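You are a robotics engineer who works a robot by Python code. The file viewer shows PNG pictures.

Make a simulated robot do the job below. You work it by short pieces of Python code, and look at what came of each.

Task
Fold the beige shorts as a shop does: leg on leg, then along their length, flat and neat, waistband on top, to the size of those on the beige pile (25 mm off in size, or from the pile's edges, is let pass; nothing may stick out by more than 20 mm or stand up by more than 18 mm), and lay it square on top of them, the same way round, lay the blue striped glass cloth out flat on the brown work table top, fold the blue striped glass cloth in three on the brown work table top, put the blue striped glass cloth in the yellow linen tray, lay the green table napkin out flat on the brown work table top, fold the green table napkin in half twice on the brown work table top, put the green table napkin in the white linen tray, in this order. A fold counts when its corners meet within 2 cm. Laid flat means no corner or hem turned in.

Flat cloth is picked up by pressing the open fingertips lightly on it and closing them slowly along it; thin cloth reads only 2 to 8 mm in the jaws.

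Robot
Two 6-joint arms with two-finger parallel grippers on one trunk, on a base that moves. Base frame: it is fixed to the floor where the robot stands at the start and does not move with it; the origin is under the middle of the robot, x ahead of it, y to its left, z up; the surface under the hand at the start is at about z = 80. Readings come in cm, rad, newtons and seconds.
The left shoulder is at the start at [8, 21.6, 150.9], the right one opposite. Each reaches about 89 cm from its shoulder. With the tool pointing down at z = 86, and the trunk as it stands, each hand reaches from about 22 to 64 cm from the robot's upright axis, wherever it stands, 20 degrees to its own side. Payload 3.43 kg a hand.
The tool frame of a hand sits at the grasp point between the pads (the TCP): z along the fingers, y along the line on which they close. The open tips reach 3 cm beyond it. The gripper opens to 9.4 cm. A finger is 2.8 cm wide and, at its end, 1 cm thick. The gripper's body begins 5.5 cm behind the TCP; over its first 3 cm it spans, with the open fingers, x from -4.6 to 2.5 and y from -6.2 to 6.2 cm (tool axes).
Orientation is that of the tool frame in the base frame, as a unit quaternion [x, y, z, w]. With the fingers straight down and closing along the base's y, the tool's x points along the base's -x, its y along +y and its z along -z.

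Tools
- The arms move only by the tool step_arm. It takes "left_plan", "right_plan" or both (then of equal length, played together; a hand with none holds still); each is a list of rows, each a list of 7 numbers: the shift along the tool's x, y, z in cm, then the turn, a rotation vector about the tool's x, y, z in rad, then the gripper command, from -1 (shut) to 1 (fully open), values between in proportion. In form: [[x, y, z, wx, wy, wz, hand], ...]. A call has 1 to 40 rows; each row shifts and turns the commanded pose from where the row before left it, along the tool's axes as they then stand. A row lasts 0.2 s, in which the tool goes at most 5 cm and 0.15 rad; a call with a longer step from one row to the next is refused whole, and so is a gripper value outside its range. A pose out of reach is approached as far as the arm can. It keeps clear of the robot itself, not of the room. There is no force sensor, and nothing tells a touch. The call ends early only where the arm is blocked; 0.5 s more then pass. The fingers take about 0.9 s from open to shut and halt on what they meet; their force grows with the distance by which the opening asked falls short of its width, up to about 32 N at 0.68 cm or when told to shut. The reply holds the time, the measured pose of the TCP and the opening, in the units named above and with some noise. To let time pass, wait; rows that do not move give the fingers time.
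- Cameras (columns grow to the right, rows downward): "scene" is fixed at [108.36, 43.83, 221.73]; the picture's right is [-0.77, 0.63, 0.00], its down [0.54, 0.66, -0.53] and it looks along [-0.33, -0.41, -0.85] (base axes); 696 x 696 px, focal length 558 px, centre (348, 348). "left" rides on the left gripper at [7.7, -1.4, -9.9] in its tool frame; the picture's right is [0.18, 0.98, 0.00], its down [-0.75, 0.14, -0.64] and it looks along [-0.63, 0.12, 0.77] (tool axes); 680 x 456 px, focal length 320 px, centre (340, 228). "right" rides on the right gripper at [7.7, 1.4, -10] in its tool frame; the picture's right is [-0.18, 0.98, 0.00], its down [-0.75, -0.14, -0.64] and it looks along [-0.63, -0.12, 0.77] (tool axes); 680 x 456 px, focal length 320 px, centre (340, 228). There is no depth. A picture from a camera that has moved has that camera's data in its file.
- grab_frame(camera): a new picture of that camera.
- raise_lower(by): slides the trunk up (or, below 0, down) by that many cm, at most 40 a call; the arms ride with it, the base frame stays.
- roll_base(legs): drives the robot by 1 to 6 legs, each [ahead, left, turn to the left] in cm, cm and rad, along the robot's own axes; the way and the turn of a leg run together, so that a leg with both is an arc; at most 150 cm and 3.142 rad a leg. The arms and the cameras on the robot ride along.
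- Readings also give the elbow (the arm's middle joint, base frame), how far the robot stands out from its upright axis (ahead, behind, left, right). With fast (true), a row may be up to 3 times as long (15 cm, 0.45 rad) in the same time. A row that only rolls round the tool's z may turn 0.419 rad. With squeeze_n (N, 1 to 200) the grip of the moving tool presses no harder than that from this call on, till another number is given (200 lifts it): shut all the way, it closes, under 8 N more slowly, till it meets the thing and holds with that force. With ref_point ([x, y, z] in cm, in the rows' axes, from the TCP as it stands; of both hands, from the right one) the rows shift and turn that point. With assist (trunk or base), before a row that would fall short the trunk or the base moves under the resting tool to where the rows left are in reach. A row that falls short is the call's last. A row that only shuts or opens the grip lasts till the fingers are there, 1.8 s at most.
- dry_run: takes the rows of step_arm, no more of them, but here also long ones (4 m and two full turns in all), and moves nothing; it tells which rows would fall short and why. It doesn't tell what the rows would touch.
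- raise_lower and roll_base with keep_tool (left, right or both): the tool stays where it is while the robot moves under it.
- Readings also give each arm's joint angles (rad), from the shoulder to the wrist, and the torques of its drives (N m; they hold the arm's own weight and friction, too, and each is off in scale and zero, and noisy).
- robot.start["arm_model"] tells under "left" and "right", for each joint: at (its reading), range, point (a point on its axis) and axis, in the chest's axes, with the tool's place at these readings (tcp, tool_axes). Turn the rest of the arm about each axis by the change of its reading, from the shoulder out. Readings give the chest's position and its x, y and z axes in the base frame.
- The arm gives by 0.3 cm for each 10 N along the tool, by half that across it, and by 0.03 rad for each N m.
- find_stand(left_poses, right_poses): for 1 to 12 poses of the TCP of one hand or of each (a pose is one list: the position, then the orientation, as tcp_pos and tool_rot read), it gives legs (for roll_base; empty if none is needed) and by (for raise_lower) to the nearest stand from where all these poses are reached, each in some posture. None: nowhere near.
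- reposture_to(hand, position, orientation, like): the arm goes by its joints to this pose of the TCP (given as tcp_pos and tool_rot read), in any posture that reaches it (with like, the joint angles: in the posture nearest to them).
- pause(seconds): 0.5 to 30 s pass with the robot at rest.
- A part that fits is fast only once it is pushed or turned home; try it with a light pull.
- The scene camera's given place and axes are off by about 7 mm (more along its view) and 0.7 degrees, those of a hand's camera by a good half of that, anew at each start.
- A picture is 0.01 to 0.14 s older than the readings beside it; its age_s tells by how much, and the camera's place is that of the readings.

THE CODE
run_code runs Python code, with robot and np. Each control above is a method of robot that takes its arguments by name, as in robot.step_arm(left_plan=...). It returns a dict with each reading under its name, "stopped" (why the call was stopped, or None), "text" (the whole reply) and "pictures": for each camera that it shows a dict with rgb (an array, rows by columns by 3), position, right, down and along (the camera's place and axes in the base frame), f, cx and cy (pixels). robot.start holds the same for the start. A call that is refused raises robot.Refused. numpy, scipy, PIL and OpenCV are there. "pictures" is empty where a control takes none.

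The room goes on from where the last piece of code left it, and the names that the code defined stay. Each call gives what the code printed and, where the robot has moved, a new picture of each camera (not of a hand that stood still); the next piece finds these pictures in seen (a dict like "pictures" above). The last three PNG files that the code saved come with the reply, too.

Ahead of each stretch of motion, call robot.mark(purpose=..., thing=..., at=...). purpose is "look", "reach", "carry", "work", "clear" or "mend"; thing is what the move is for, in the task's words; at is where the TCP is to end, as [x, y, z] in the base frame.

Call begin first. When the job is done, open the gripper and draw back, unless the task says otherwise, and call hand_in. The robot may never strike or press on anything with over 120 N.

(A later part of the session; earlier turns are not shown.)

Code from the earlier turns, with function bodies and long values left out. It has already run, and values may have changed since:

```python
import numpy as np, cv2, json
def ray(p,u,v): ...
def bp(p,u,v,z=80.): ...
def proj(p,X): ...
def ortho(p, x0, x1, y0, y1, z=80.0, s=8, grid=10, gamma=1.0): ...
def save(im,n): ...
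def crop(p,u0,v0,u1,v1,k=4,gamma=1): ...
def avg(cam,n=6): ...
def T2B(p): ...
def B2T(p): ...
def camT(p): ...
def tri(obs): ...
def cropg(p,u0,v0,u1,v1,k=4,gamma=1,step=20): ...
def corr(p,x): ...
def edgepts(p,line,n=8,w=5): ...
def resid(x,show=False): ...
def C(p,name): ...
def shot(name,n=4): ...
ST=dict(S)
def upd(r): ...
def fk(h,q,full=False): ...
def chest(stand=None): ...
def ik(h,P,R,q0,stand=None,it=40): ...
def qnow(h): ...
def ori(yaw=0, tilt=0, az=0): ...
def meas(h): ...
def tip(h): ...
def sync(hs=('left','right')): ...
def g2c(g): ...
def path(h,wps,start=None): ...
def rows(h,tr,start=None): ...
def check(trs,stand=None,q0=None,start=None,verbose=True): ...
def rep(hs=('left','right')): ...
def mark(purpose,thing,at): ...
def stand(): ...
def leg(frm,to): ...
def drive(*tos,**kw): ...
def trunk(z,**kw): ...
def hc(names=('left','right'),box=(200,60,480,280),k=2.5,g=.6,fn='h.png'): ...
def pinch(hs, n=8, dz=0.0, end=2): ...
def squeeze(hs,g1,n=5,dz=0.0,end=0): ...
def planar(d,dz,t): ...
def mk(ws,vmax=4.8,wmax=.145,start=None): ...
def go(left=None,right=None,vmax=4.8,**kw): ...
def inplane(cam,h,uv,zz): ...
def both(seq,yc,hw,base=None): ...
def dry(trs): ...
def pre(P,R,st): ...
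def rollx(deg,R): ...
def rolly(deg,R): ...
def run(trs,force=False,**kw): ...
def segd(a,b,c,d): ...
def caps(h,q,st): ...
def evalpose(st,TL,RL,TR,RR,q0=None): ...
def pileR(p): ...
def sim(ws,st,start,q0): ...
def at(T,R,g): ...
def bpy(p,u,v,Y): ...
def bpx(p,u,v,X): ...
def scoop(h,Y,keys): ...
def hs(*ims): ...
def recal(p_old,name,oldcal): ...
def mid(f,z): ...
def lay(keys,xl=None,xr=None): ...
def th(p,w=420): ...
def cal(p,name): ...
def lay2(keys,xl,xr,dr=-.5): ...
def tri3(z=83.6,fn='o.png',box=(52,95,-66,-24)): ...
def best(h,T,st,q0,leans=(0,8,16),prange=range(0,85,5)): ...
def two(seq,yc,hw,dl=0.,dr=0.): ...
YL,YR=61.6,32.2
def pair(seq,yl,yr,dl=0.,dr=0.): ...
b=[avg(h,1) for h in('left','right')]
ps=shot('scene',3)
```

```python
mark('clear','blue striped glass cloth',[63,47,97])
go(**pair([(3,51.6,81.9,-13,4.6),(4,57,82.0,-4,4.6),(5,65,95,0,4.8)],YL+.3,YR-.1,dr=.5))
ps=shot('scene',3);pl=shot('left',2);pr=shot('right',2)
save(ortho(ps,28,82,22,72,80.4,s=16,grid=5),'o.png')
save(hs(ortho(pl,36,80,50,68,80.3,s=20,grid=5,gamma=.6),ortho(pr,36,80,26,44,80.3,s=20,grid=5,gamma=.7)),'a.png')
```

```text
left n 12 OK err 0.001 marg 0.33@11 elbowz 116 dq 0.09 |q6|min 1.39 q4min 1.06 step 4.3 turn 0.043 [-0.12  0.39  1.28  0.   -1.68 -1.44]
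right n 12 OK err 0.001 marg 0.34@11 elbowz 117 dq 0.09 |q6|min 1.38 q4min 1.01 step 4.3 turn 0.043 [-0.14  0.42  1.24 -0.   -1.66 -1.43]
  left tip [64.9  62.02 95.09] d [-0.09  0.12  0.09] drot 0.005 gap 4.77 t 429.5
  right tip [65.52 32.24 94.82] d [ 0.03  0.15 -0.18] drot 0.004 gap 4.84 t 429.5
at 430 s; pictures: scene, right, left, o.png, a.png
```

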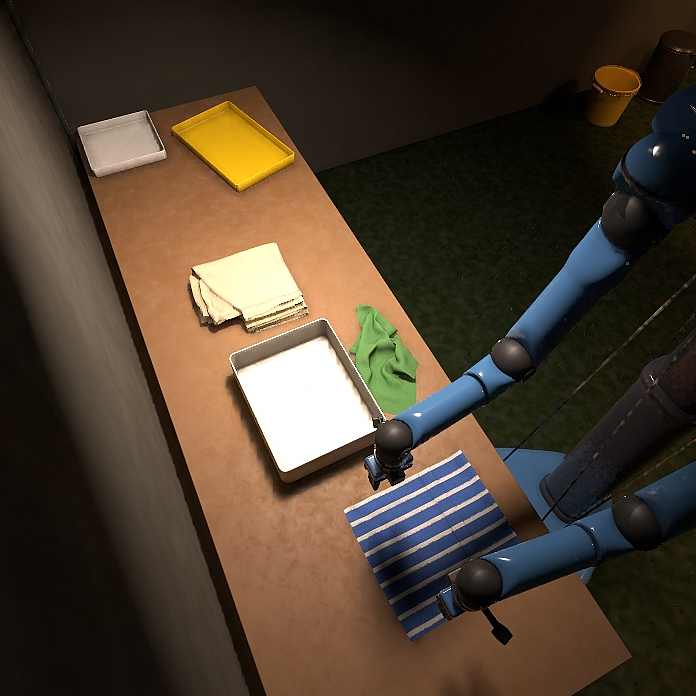

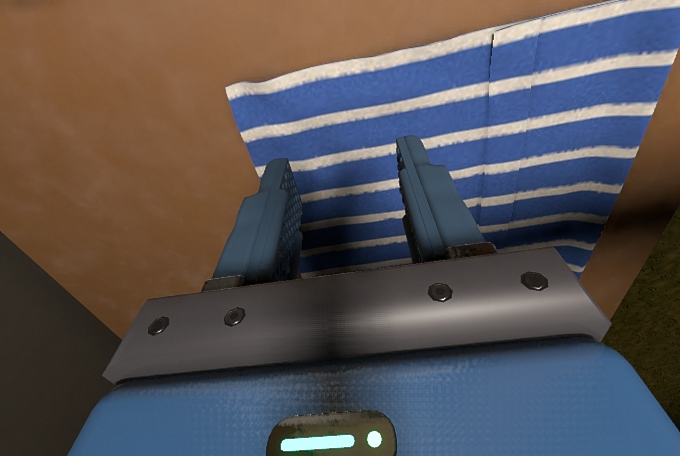

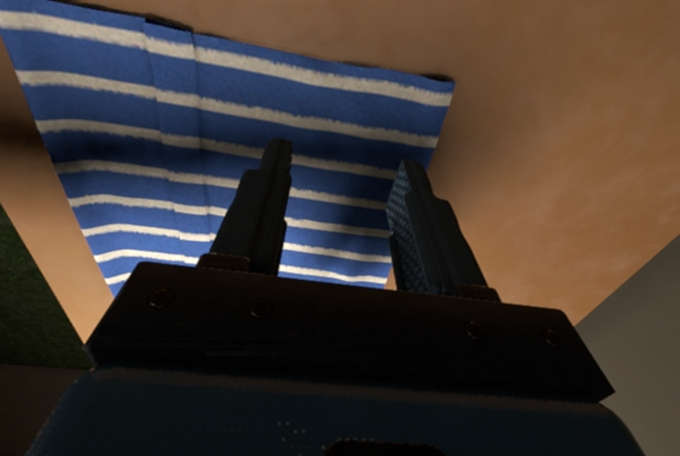

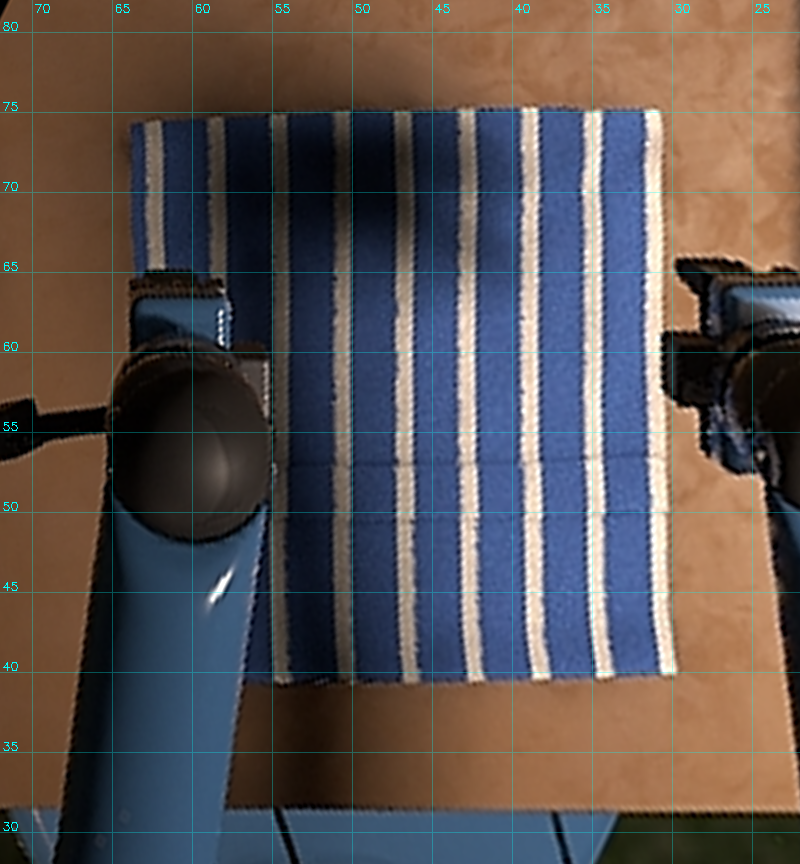

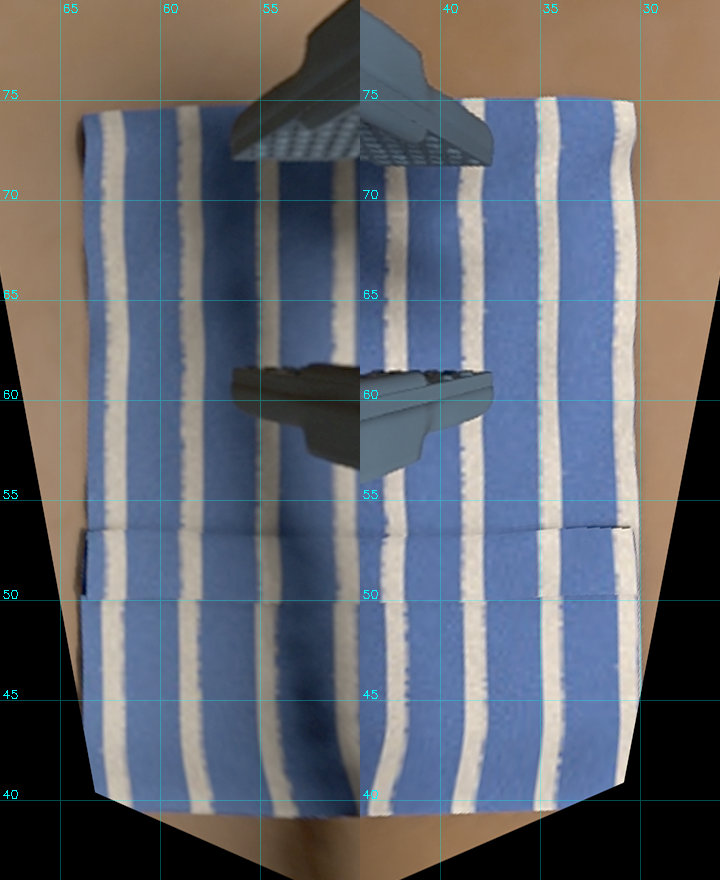

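```python
mark('mend','blue striped glass cloth',[49.2,47,83.2])
def pair2(seq,yl,yr,dl=0.,dr=0.):
    return dict(left=[(n,[X+dl,yl,z],rolly(t,ori(-90,0,0)),g) for n,X,z,t,g in seq],right=[(n,[X+dr,yr,z],rolly(t,ori(90,0,0)),g) for n,X,z,t,g in seq])
go(**pair2([(5,50.5,85,3,1.5),(3,49.1,81.2,3,1.5),(2,49.1,80.2,3,1.5)],59,35.2,dr=0))
a=[avg(h,1) for h in('left','right')]
go(**pair2([(5,50.35,80.2,2.3,4.0)],59,35.2))
b=[avg(h,1) for h in('left','right')]
save(np.vstack([hs(*[crop(p,200,30,490,230,2.6,.6) for p in x]) for x in(a,b)]),'h.png')
```

```text
left n 11 OK err 0.001 marg 0.33@0 elbowz 114 dq 0.10 |q6|min 1.29 q4min 1.32 step 4.1 turn 0.011 [-0.28 -0.02  1.36 -0.02 -1.29 -1.28]
right n 11 OK err 0.001 marg 0.35@0 elbowz 115 dq 0.10 |q6|min 1.29 q4min 1.28 step 4.2 turn 0.011 [-0.31 -0.01  1.35 -0.02 -1.29 -1.26]
  left tip [49.15 59.16 80.25] d [0.07 0.17 0.05] drot 0.007 gap 1.48 t 432.0
  right tip [49.26 35.33 80.28] d [0.17 0.13 0.08] drot 0.003 gap 1.54 t 432.0
left n 5 OK err 0.000 marg 0.71@4 elbowz 115 dq 0.01 |q6|min 1.29 q4min 1.31 step 0.4 turn 0.003 [-0.27  0.03  1.31 -0.01 -1.29 -1.29]
right n 5 OK err 0.000 marg 0.71@4 elbowz 115 dq 0.01 |q6|min 1.29 q4min 1.29 step 0.4 turn 0.003 [-0.29  0.04  1.29 -0.01 -1.29 -1.28]
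  left tip [50.17 59.12 80.38] d [-0.18  0.12  0.18] drot 0.004 gap 4.0 t 433.4
  right tip [50.43 35.28 80.32] d [0.09 0.08 0.12] drot 0.006 gap 4.04 t 433.4
at 434 s; pictures: scene, right, left, h.png
```

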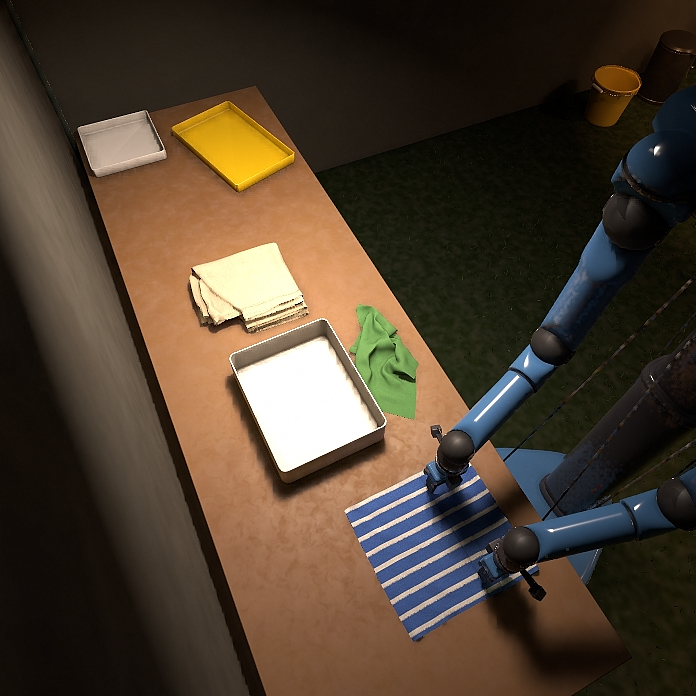

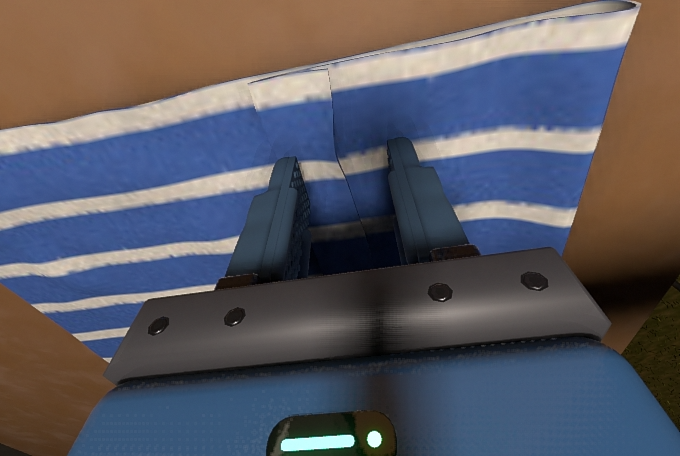

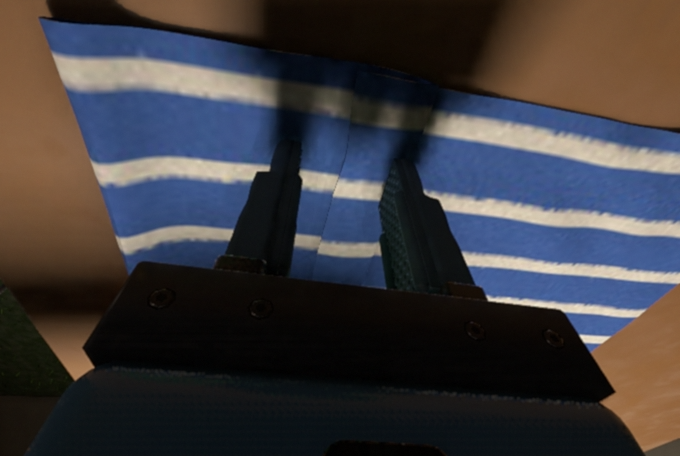

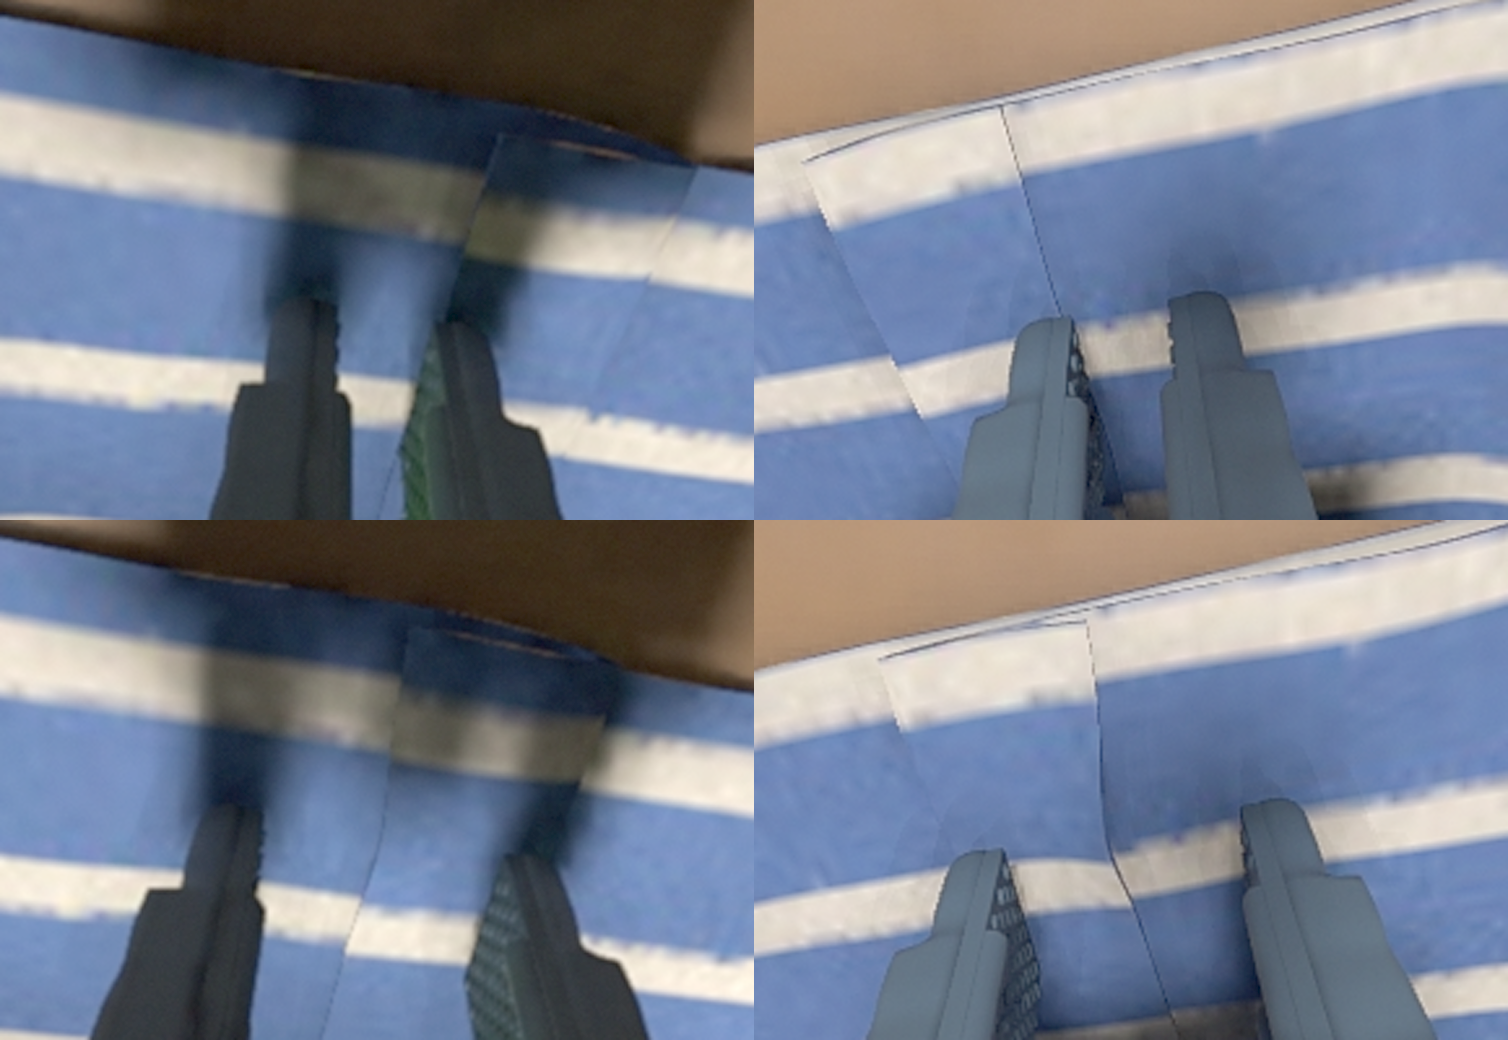

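```python
mark('mend','blue striped glass cloth',[43.2,47,83])
YL2,YR2=60.6,33.4
go(**pair2([(2,50,82,1,4.4),(4,43.1,82.3,0,4.4),(2,43.1,80.8,0,4.4),(1,43.1,80.0,0,4.4)],YL2,YR2,dr=.4))
a=[avg(h,1) for h in('left','right')]
go(**pair2([(5,41.9,80.0,0,2.0)],YL2,YR2,dr=.4))
b=[avg(h,1) for h in('left','right')]
save(np.vstack([hs(*[crop(p,200,50,490,250,2.6,.6) for p in x]) for x in(a,b)]),'h.png')
```

```text
left n 9 OK err 0.001 marg 0.60@5 elbowz 114 dq 0.07 |q6|min 1.33 q4min 1.35 step 2.3 turn 0.012 [-0.28 -0.15  1.49  0.   -1.34 -1.29]
right n 9 OK err 0.001 marg 0.60@5 elbowz 114 dq 0.07 |q6|min 1.33 q4min 1.33 step 2.4 turn 0.012 [-0.29 -0.14  1.47  0.   -1.34 -1.29]
  left tip [43.2  60.85 80.27] d [0.08 0.24 0.27] drot 0.009 gap 4.37 t 435.8
  right tip [43.67 33.48 80.26] d [0.17 0.08 0.26] drot 0.002 gap 4.43 t 435.8
left n 5 OK err 0.000 marg 0.67@0 elbowz 115 dq 0.01 |q6|min 1.33 q4min 1.48 step 0.4 turn 0.000 [-0.28 -0.18  1.51  0.   -1.33 -1.28]
right n 5 OK err 0.000 marg 0.67@0 elbowz 115 dq 0.01 |q6|min 1.33 q4min 1.47 step 0.4 turn 0.000 [-0.31 -0.16  1.49  0.   -1.33 -1.27]
  left tip [42.21 60.65 80.4 ] d [0.31 0.03 0.4 ] drot 0.008 gap 1.89 t 437.2
  right tip [42.67 33.5  80.24] d [0.37 0.1  0.24] drot 0.003 gap 1.92 t 437.2
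at 437 s; pictures: scene, right, left, h.png
```

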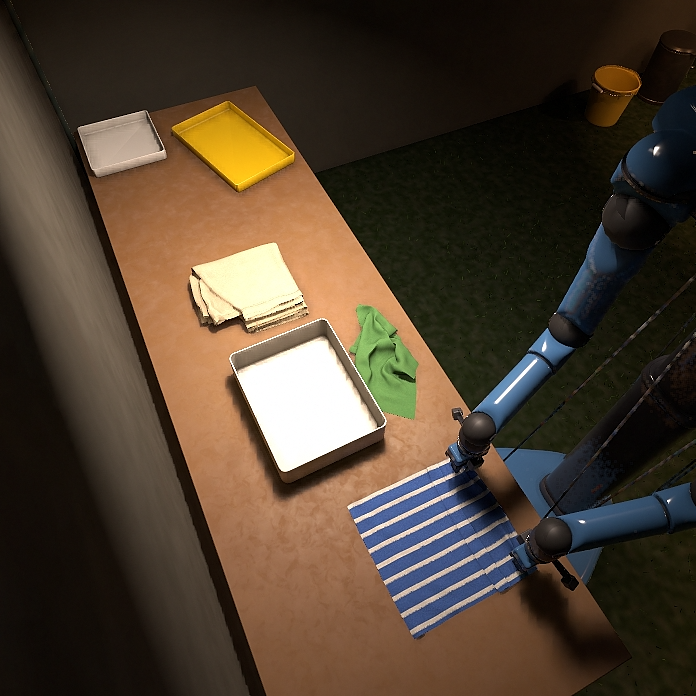

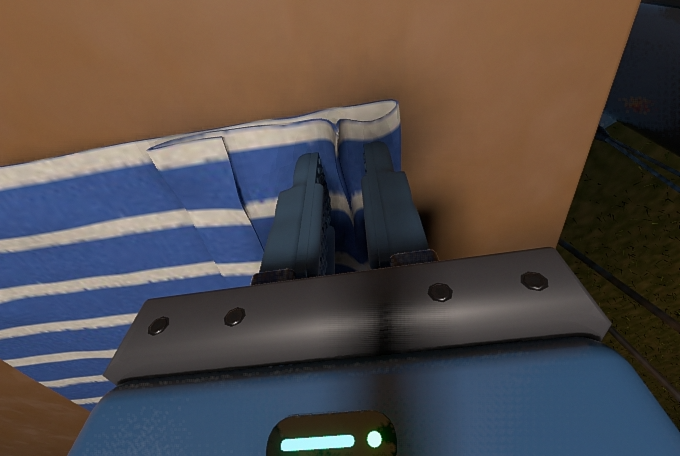

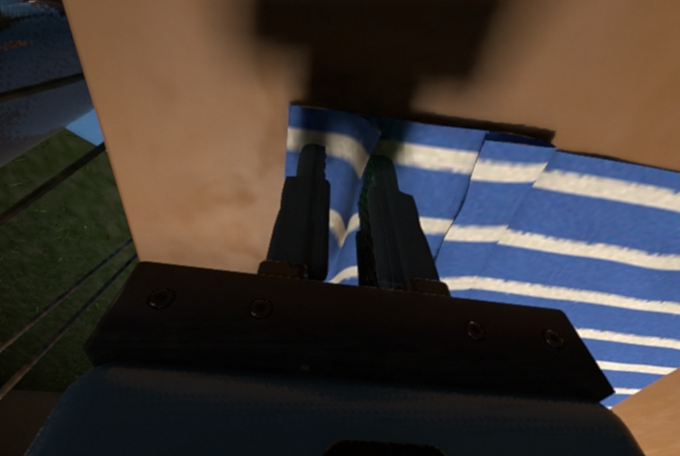

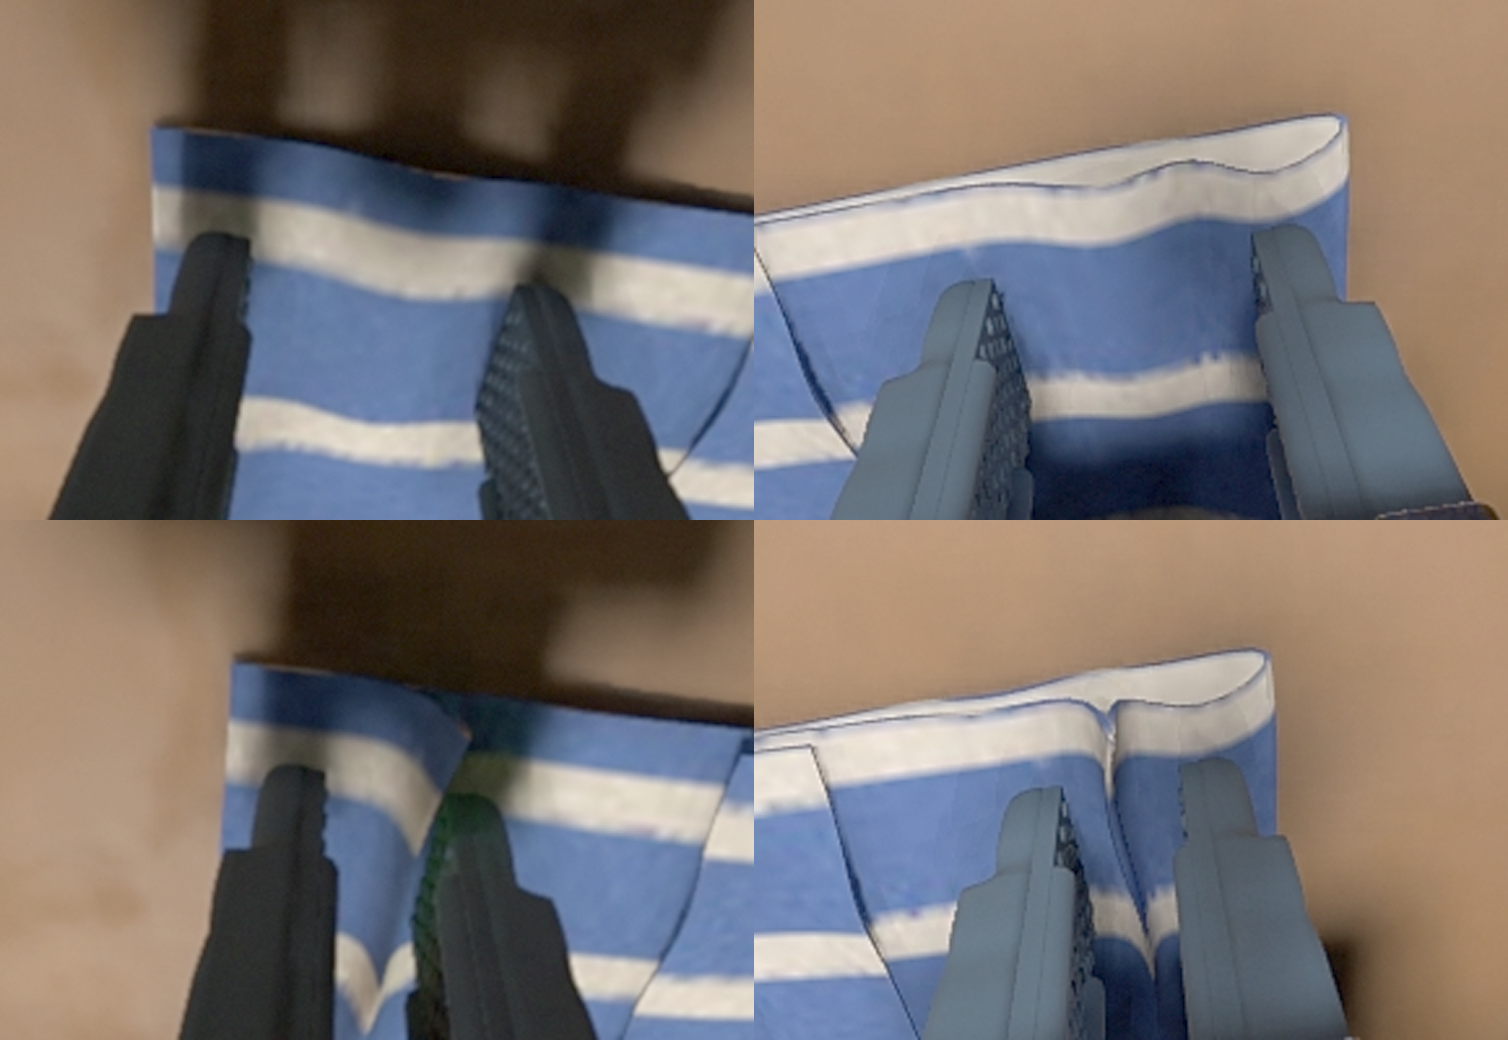

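```python
go(**pair2([(3,41.4,80.0,0,0.7),(1,41.4,80.02,0,0),(3,41.4,80.4,0,0)],YL2,YR2,dr=.4))
if min(ST['left_finger_gap'],ST['right_finger_gap'])>.1:
    go(**pair2([(3,43,85,0,None),(3,47.5,90,-6,None),(4,51.5,93,-14,None)],YL2+.1,YR2-.1,dr=.4))
ps=shot('scene',2);pl=shot('left',2);pr=shot('right',2)
save(ortho(ps,28,82,22,72,80.4,s=14,grid=5),'o.png')
```

```text
left n 7 OK err 0.001 marg 0.67@6 elbowz 115 dq 0.01 |q6|min 1.33 q4min 1.52 step 0.2 turn 0.000 [-0.29 -0.2   1.54  0.   -1.34 -1.27]
right n 7 OK err 0.001 marg 0.66@6 elbowz 115 dq 0.01 |q6|min 1.33 q4min 1.50 step 0.2 turn 0.000 [-0.31 -0.18  1.52  0.   -1.34 -1.26]
  left tip [41.43 60.79 80.44] d [0.04 0.18 0.04] drot 0.005 gap 0.23 t 444.1
  right tip [41.94 33.49 80.33] d [ 0.14  0.08 -0.07] drot 0.004 gap 0.26 t 444.1
left n 10 OK err 0.001 marg 0.08@9 elbowz 115 dq 0.10 |q6|min 1.37 q4min 1.52 step 2.6 turn 0.040 [-0.18  0.17  1.52  0.05 -1.92 -1.38]
right n 10 OK err 0.001 marg 0.09@9 elbowz 115 dq 0.09 |q6|min 1.37 q4min 1.49 step 2.6 turn 0.040 [-0.2   0.19  1.49  0.05 -1.92 -1.37]
  left tip [51.58 60.89 93.03] d [0.07 0.19 0.03] drot 0.007 gap 0.23 t 446.6
  right tip [51.97 33.49 93.05] d [0.08 0.18 0.05] drot 0.006 gap 0.26 t 446.6
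at 448 s; pictures: scene, right, left, o.png
```

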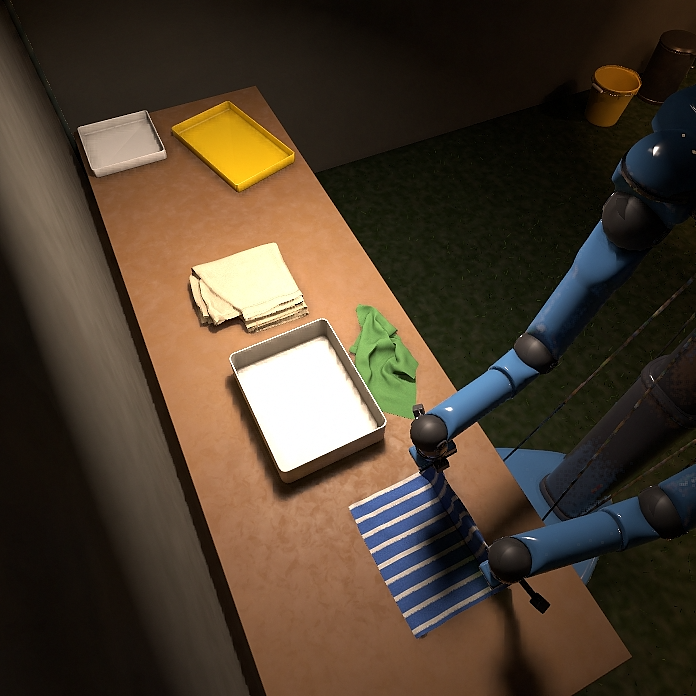

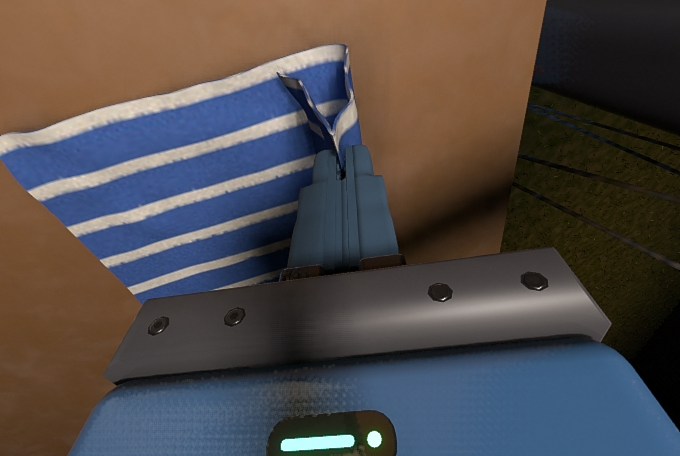

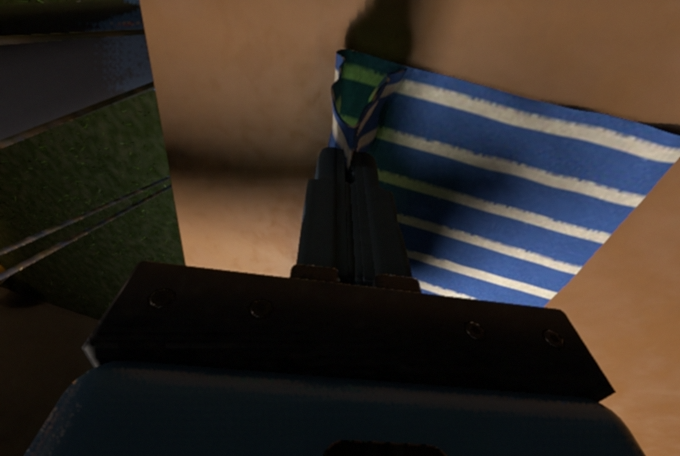

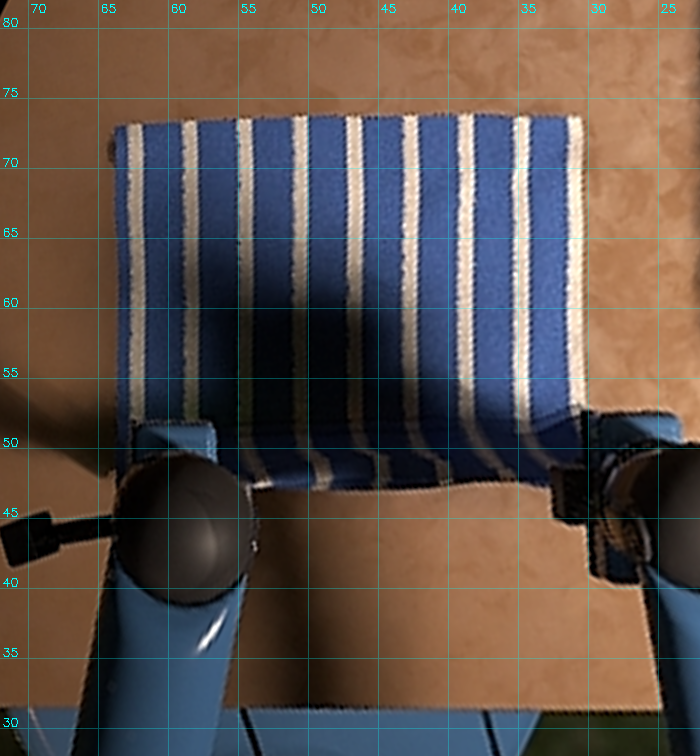

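```python
ps=shot('scene',3);pl=shot('left',3);pr=shot('right',3)
save(hs(cropg(pl,310,35,440,175,6,.45,20),cropg(pr,255,35,385,175,6,.6,20)),'a.png')
save(cropg(ps,400,440,520,610,6,.45,20),'b.png')
print(tri([(pr,278,73),(ps,424,477)]))
```

```text
(array([52.68, 31.57, 79.03]), array([0.71, 0.71]))
at 448 s; pictures: a.png, b.png
```

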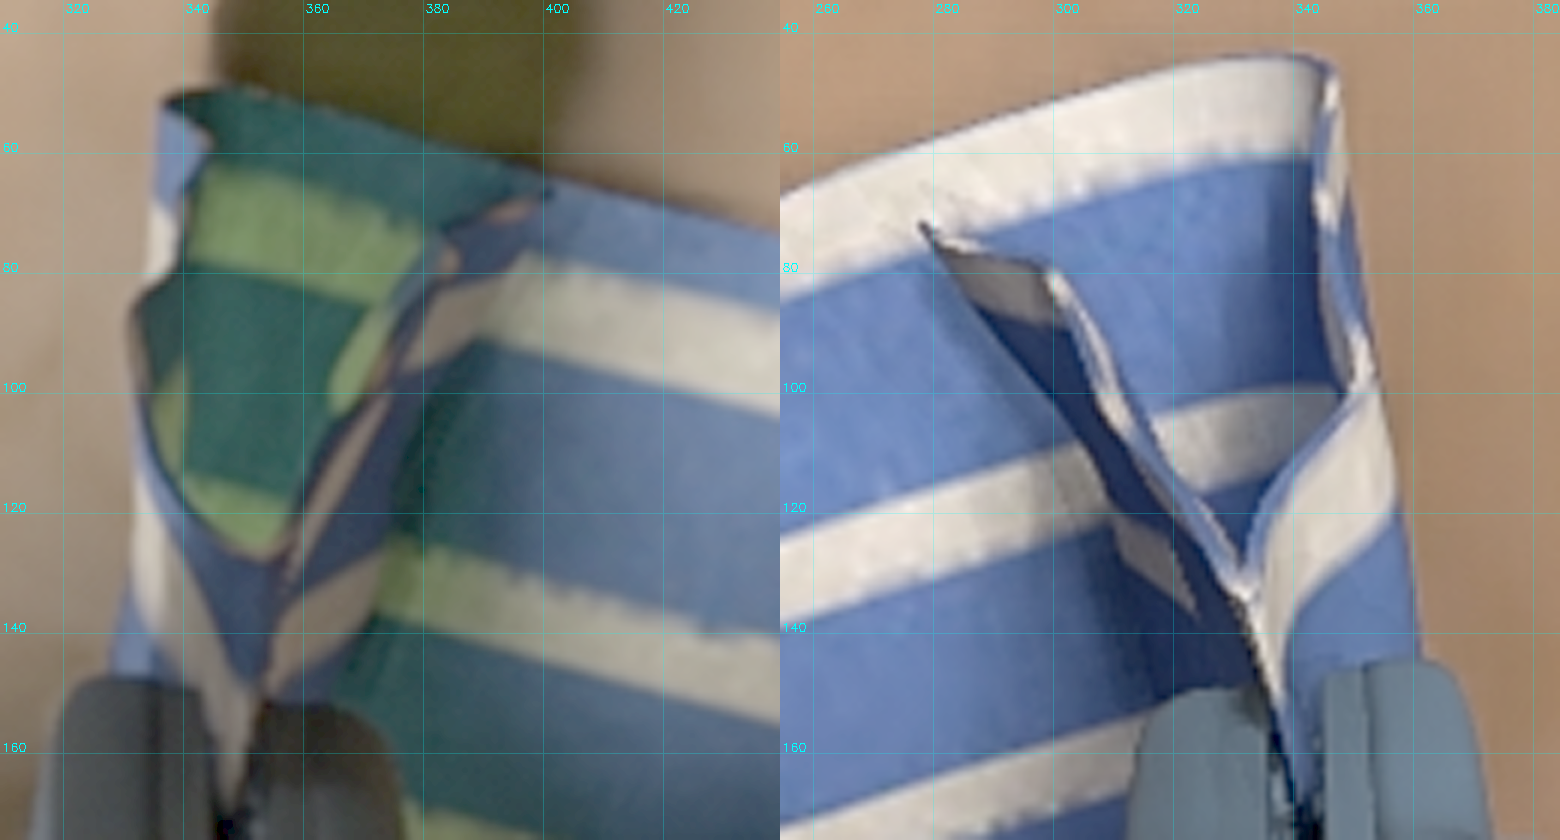

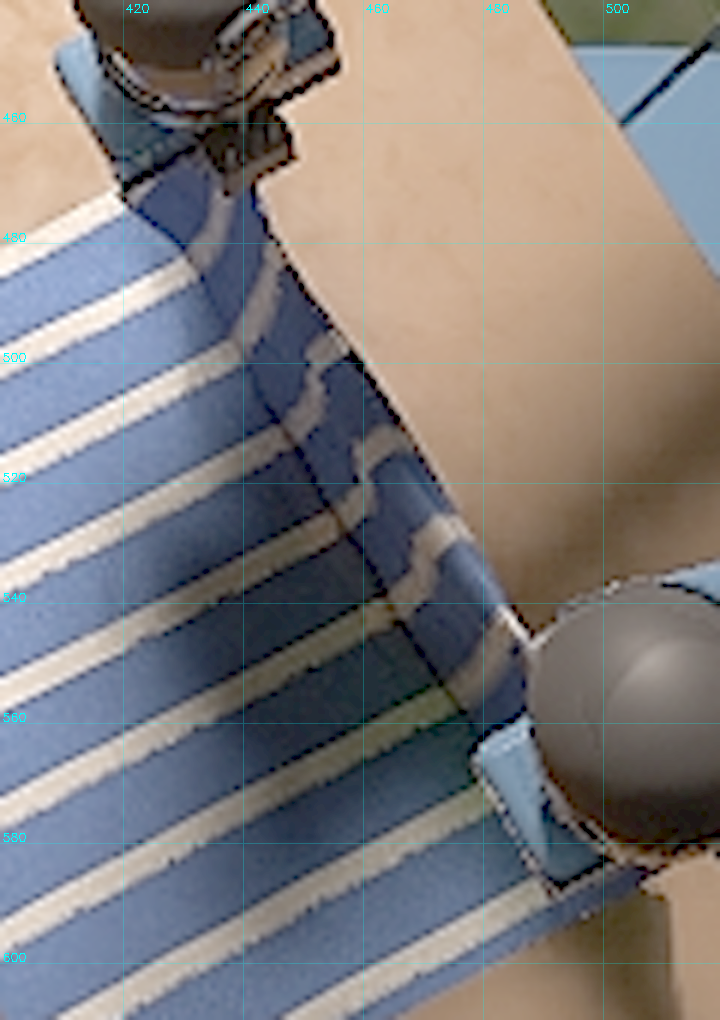

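```python
mark('mend','blue striped glass cloth',[41.8,47,83.2])
go(**pair2([(3,46.5,90,-5,None),(3,42,85.5,0,None),(2,40,82.6,0,None),(3,39.4,80.6,0,None)],YL2+.1,YR2-.1,dr=.7))
a=[avg(h,1) for h in('left','right')]
save(hs(*[crop(p,100,0,580,250,1.6,.6) for p in a]),'h.png')
```

```text
left n 11 OK err 0.001 marg 0.12@0 elbowz 115 dq 0.09 |q6|min 1.34 q4min 1.58 step 2.5 turn 0.060 [-0.31 -0.26  1.6   0.   -1.34 -1.25]
right n 11 OK err 0.001 marg 0.13@0 elbowz 115 dq 0.09 |q6|min 1.34 q4min 1.55 step 2.4 turn 0.060 [-0.33 -0.23  1.57 -0.   -1.34 -1.25]
  left tip [39.34 60.95 80.57] d [-0.05  0.25 -0.03] drot 0.006 gap 0.23 t 451.3
  right tip [40.1  33.4  80.59] d [ 0.01  0.12 -0.01] drot 0.008 gap 0.26 t 451.3
at 451 s; pictures: scene, right, left, h.png
```

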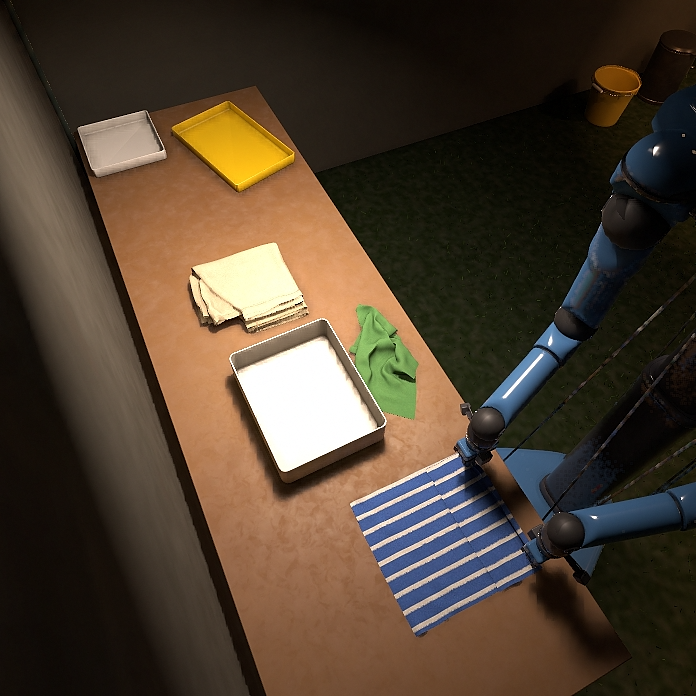

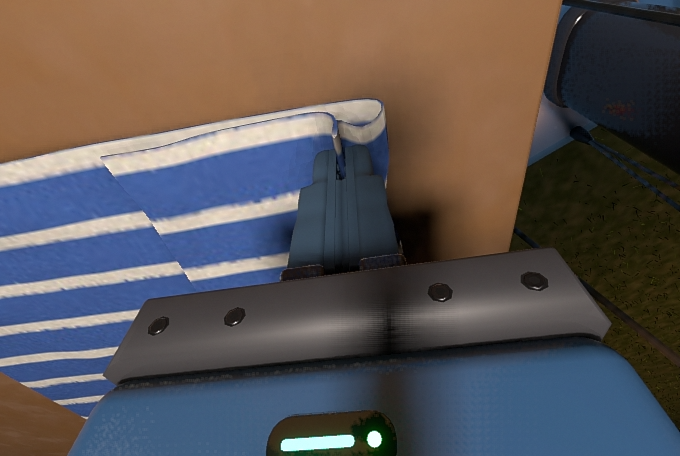

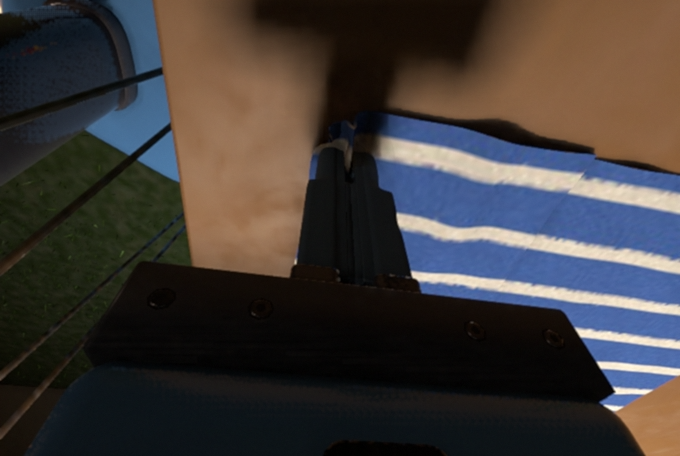

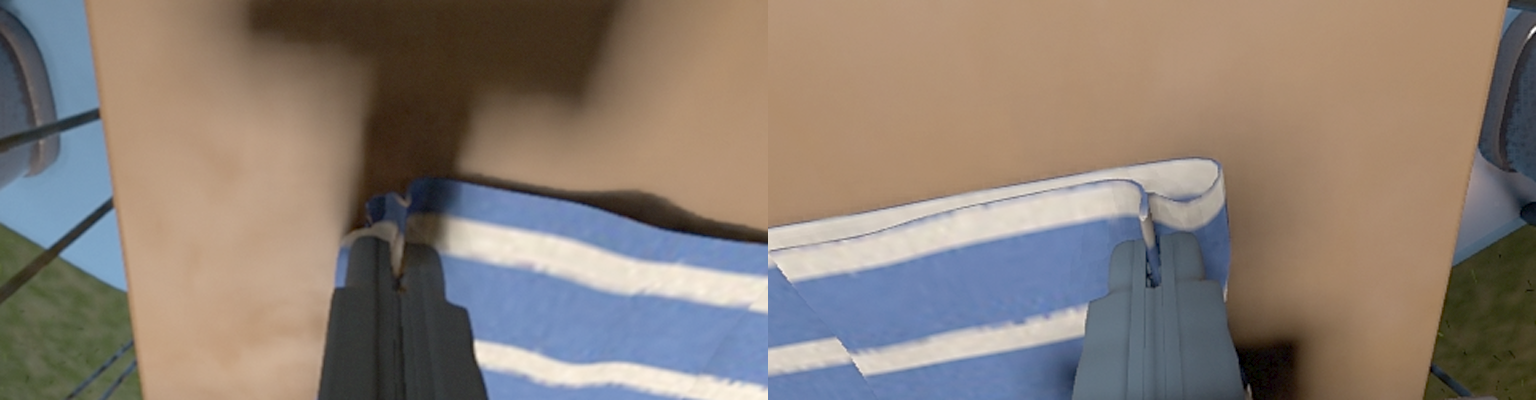

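```python
go(**pair2([(2,39.4,80.05,0,0),(1,39.45,80.05,0,.7),(7,41.4,80.05,0,4.2),(2,41.55,80.05,0,4.2)],YL2+.1,YR2-.1,dr=.7))
mark('clear','blue striped glass cloth',[50,47,95])
go(**pair2([(2,41.8,82.5,0,4.2),(4,51,91,0,4.4)],YL2+.1,YR2-.1,dr=.7))
ps=shot('scene',3);pl=shot('left',2);pr=shot('right',2)
save(ortho(ps,28,82,22,72,80.4,s=16,grid=5),'o.png')
save(hs(ortho(pl,34,78,50,68,80.3,s=20,grid=5,gamma=.6),ortho(pr,34,78,26,44,80.3,s=20,grid=5,gamma=.7)),'a.png')
```

```text
left n 12 OK err 0.000 marg 0.68@0 elbowz 115 dq 0.01 |q6|min 1.32 q4min 1.53 step 0.4 turn 0.000 [-0.29 -0.2   1.53  0.   -1.33 -1.28]
right n 12 OK err 0.000 marg 0.67@0 elbowz 115 dq 0.01 |q6|min 1.33 q4min 1.50 step 0.4 turn 0.000 [-0.31 -0.17  1.5  -0.   -1.33 -1.27]
  left tip [41.38 60.93 80.28] d [-0.16  0.23  0.23] drot 0.004 gap 4.19 t 454.5
  right tip [42.14 33.4  80.27] d [-0.11  0.11  0.22] drot 0.004 gap 4.12 t 454.5
left n 6 OK err 0.000 marg 0.33@5 elbowz 115 dq 0.09 |q6|min 1.36 q4min 1.55 step 4.2 turn 0.000 [-0.21  0.    1.67  0.   -1.68 -1.35]
right n 6 OK err 0.000 marg 0.33@5 elbowz 115 dq 0.09 |q6|min 1.36 q4min 1.53 step 4.2 turn 0.000 [-0.23  0.03  1.64  0.   -1.67 -1.35]
  left tip [51.14 60.78 91.04] d [0.14 0.09 0.04] drot 0.004 gap 4.37 t 456.5
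  right tip [51.73 33.21 91.14] d [ 0.03 -0.09  0.14] drot 0.001 gap 4.36 t 456.5
at 457 s; pictures: scene, right, left, o.png, a.png
```

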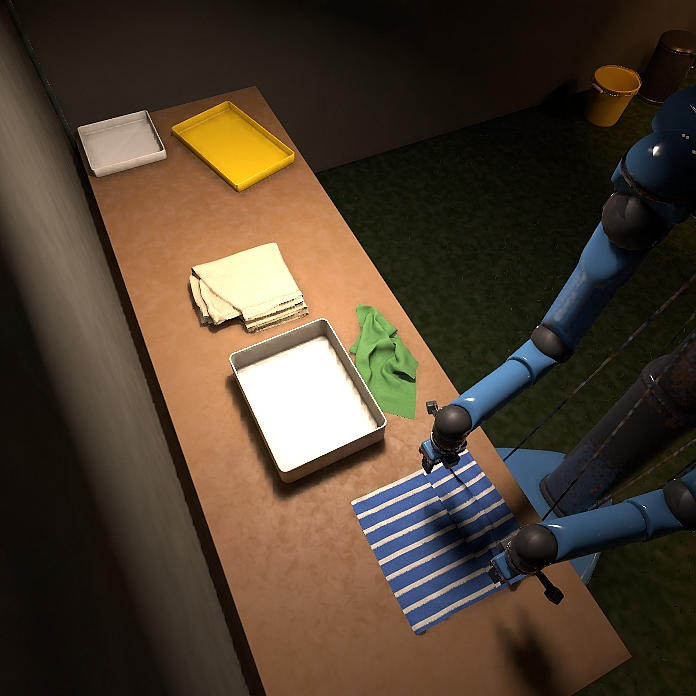

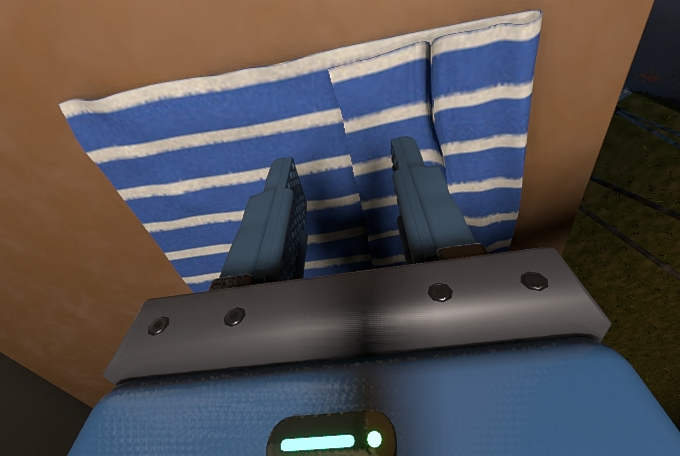

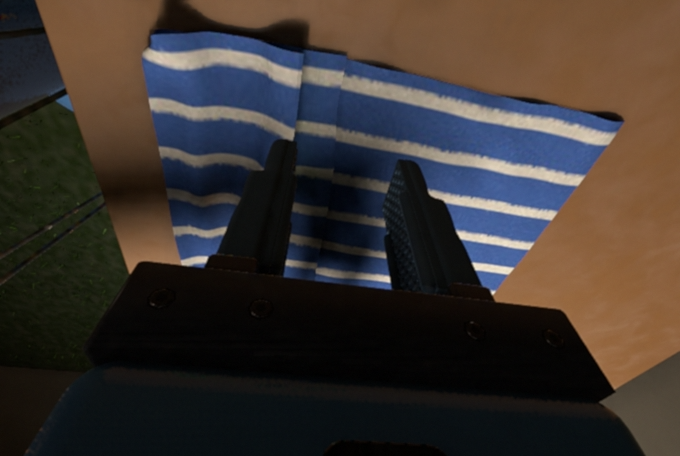

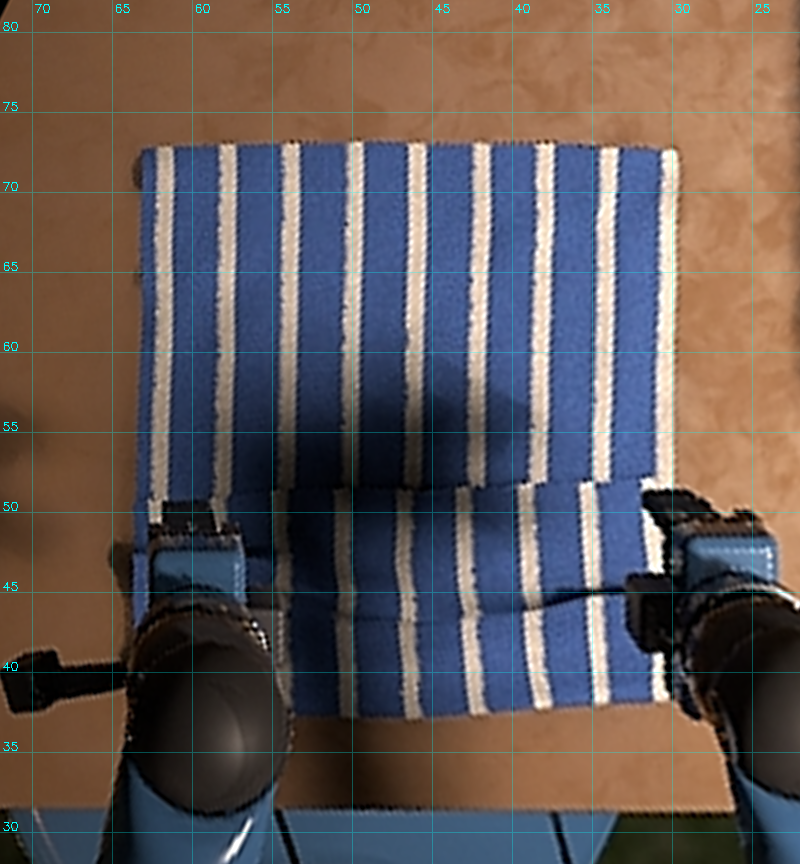

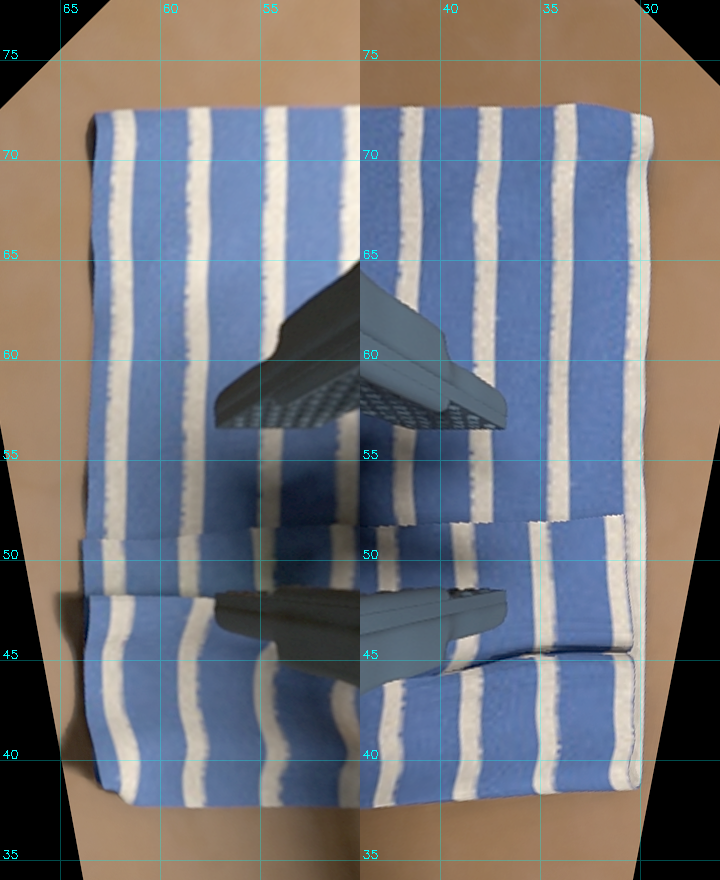

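```python
mark('mend','blue striped glass cloth',[55,47,83.2])
RL=rolly(-1.3,ori(-90,0,0));RR=rolly(-1.3,ori(90,0,0))
def fg(near,far): return (near+far)/2,far-near
xl,gl=fg(50.35,57.5);xr,gr=fg(51.5,57.5)
go(left=[(4,[xl,61.2,82.5],RL,gl),(2,[xl,61.2,80.9],RL,gl),(1,[xl,61.2,80.05],RL,gl)],right=[(4,[xr,33.0,82.5],RR,gr),(2,[xr,33.0,80.9],RR,gr),(1,[xr,33.0,80.05],RR,gr)])
a=[avg(h,1) for h in('left','right')]
xl,gl=fg(54.4,57.5);xr,gr=fg(54.8,57.5)
go(left=[(8,[xl,61.2,80.05],rolly(-1.8,ori(-90,0,0)),gl)],right=[(8,[xr,33.0,80.05],rolly(-1.8,ori(90,0,0)),gr)])
b=[avg(h,1) for h in('left','right')]
save(np.vstack([hs(*[crop(p,40,20,640,250,1.3,.6) for p in x]) for x in(a,b)]),'h.png')
```

```text
left n 7 OK err 0.001 marg 0.36@0 elbowz 115 dq 0.15 |q6|min 1.32 q4min 1.14 step 3.0 turn 0.007 [-0.18  0.16  1.14  0.   -1.32 -1.39]
right n 7 OK err 0.001 marg 0.36@0 elbowz 115 dq 0.15 |q6|min 1.31 q4min 1.10 step 3.0 turn 0.007 [-0.2   0.19  1.1   0.   -1.31 -1.37]
  left tip [54.   61.34 80.22] d [0.06 0.14 0.17] drot 0.008 gap 7.18 t 458.3
  right tip [54.59 33.02 80.3 ] d [0.08 0.03 0.25] drot 0.002 gap 6.04 t 458.3
left n 8 OK err 0.000 marg 0.69@0 elbowz 116 dq 0.02 |q6|min 1.30 q4min 1.04 step 0.4 turn 0.001 [-0.17  0.23  1.04  0.01 -1.3  -1.4 ]
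right n 8 OK err 0.000 marg 0.70@0 elbowz 116 dq 0.02 |q6|min 1.30 q4min 1.02 step 0.3 turn 0.001 [-0.19  0.25  1.02  0.01 -1.3  -1.39]
  left tip [55.81 61.37 80.18] d [-0.13  0.14  0.13] drot 0.009 gap 2.94 t 460.1
  right tip [56.16 33.21 80.29] d [0.02 0.22 0.24] drot 0.003 gap 2.53 t 460.1
at 460 s; pictures: scene, right, left, h.png
```

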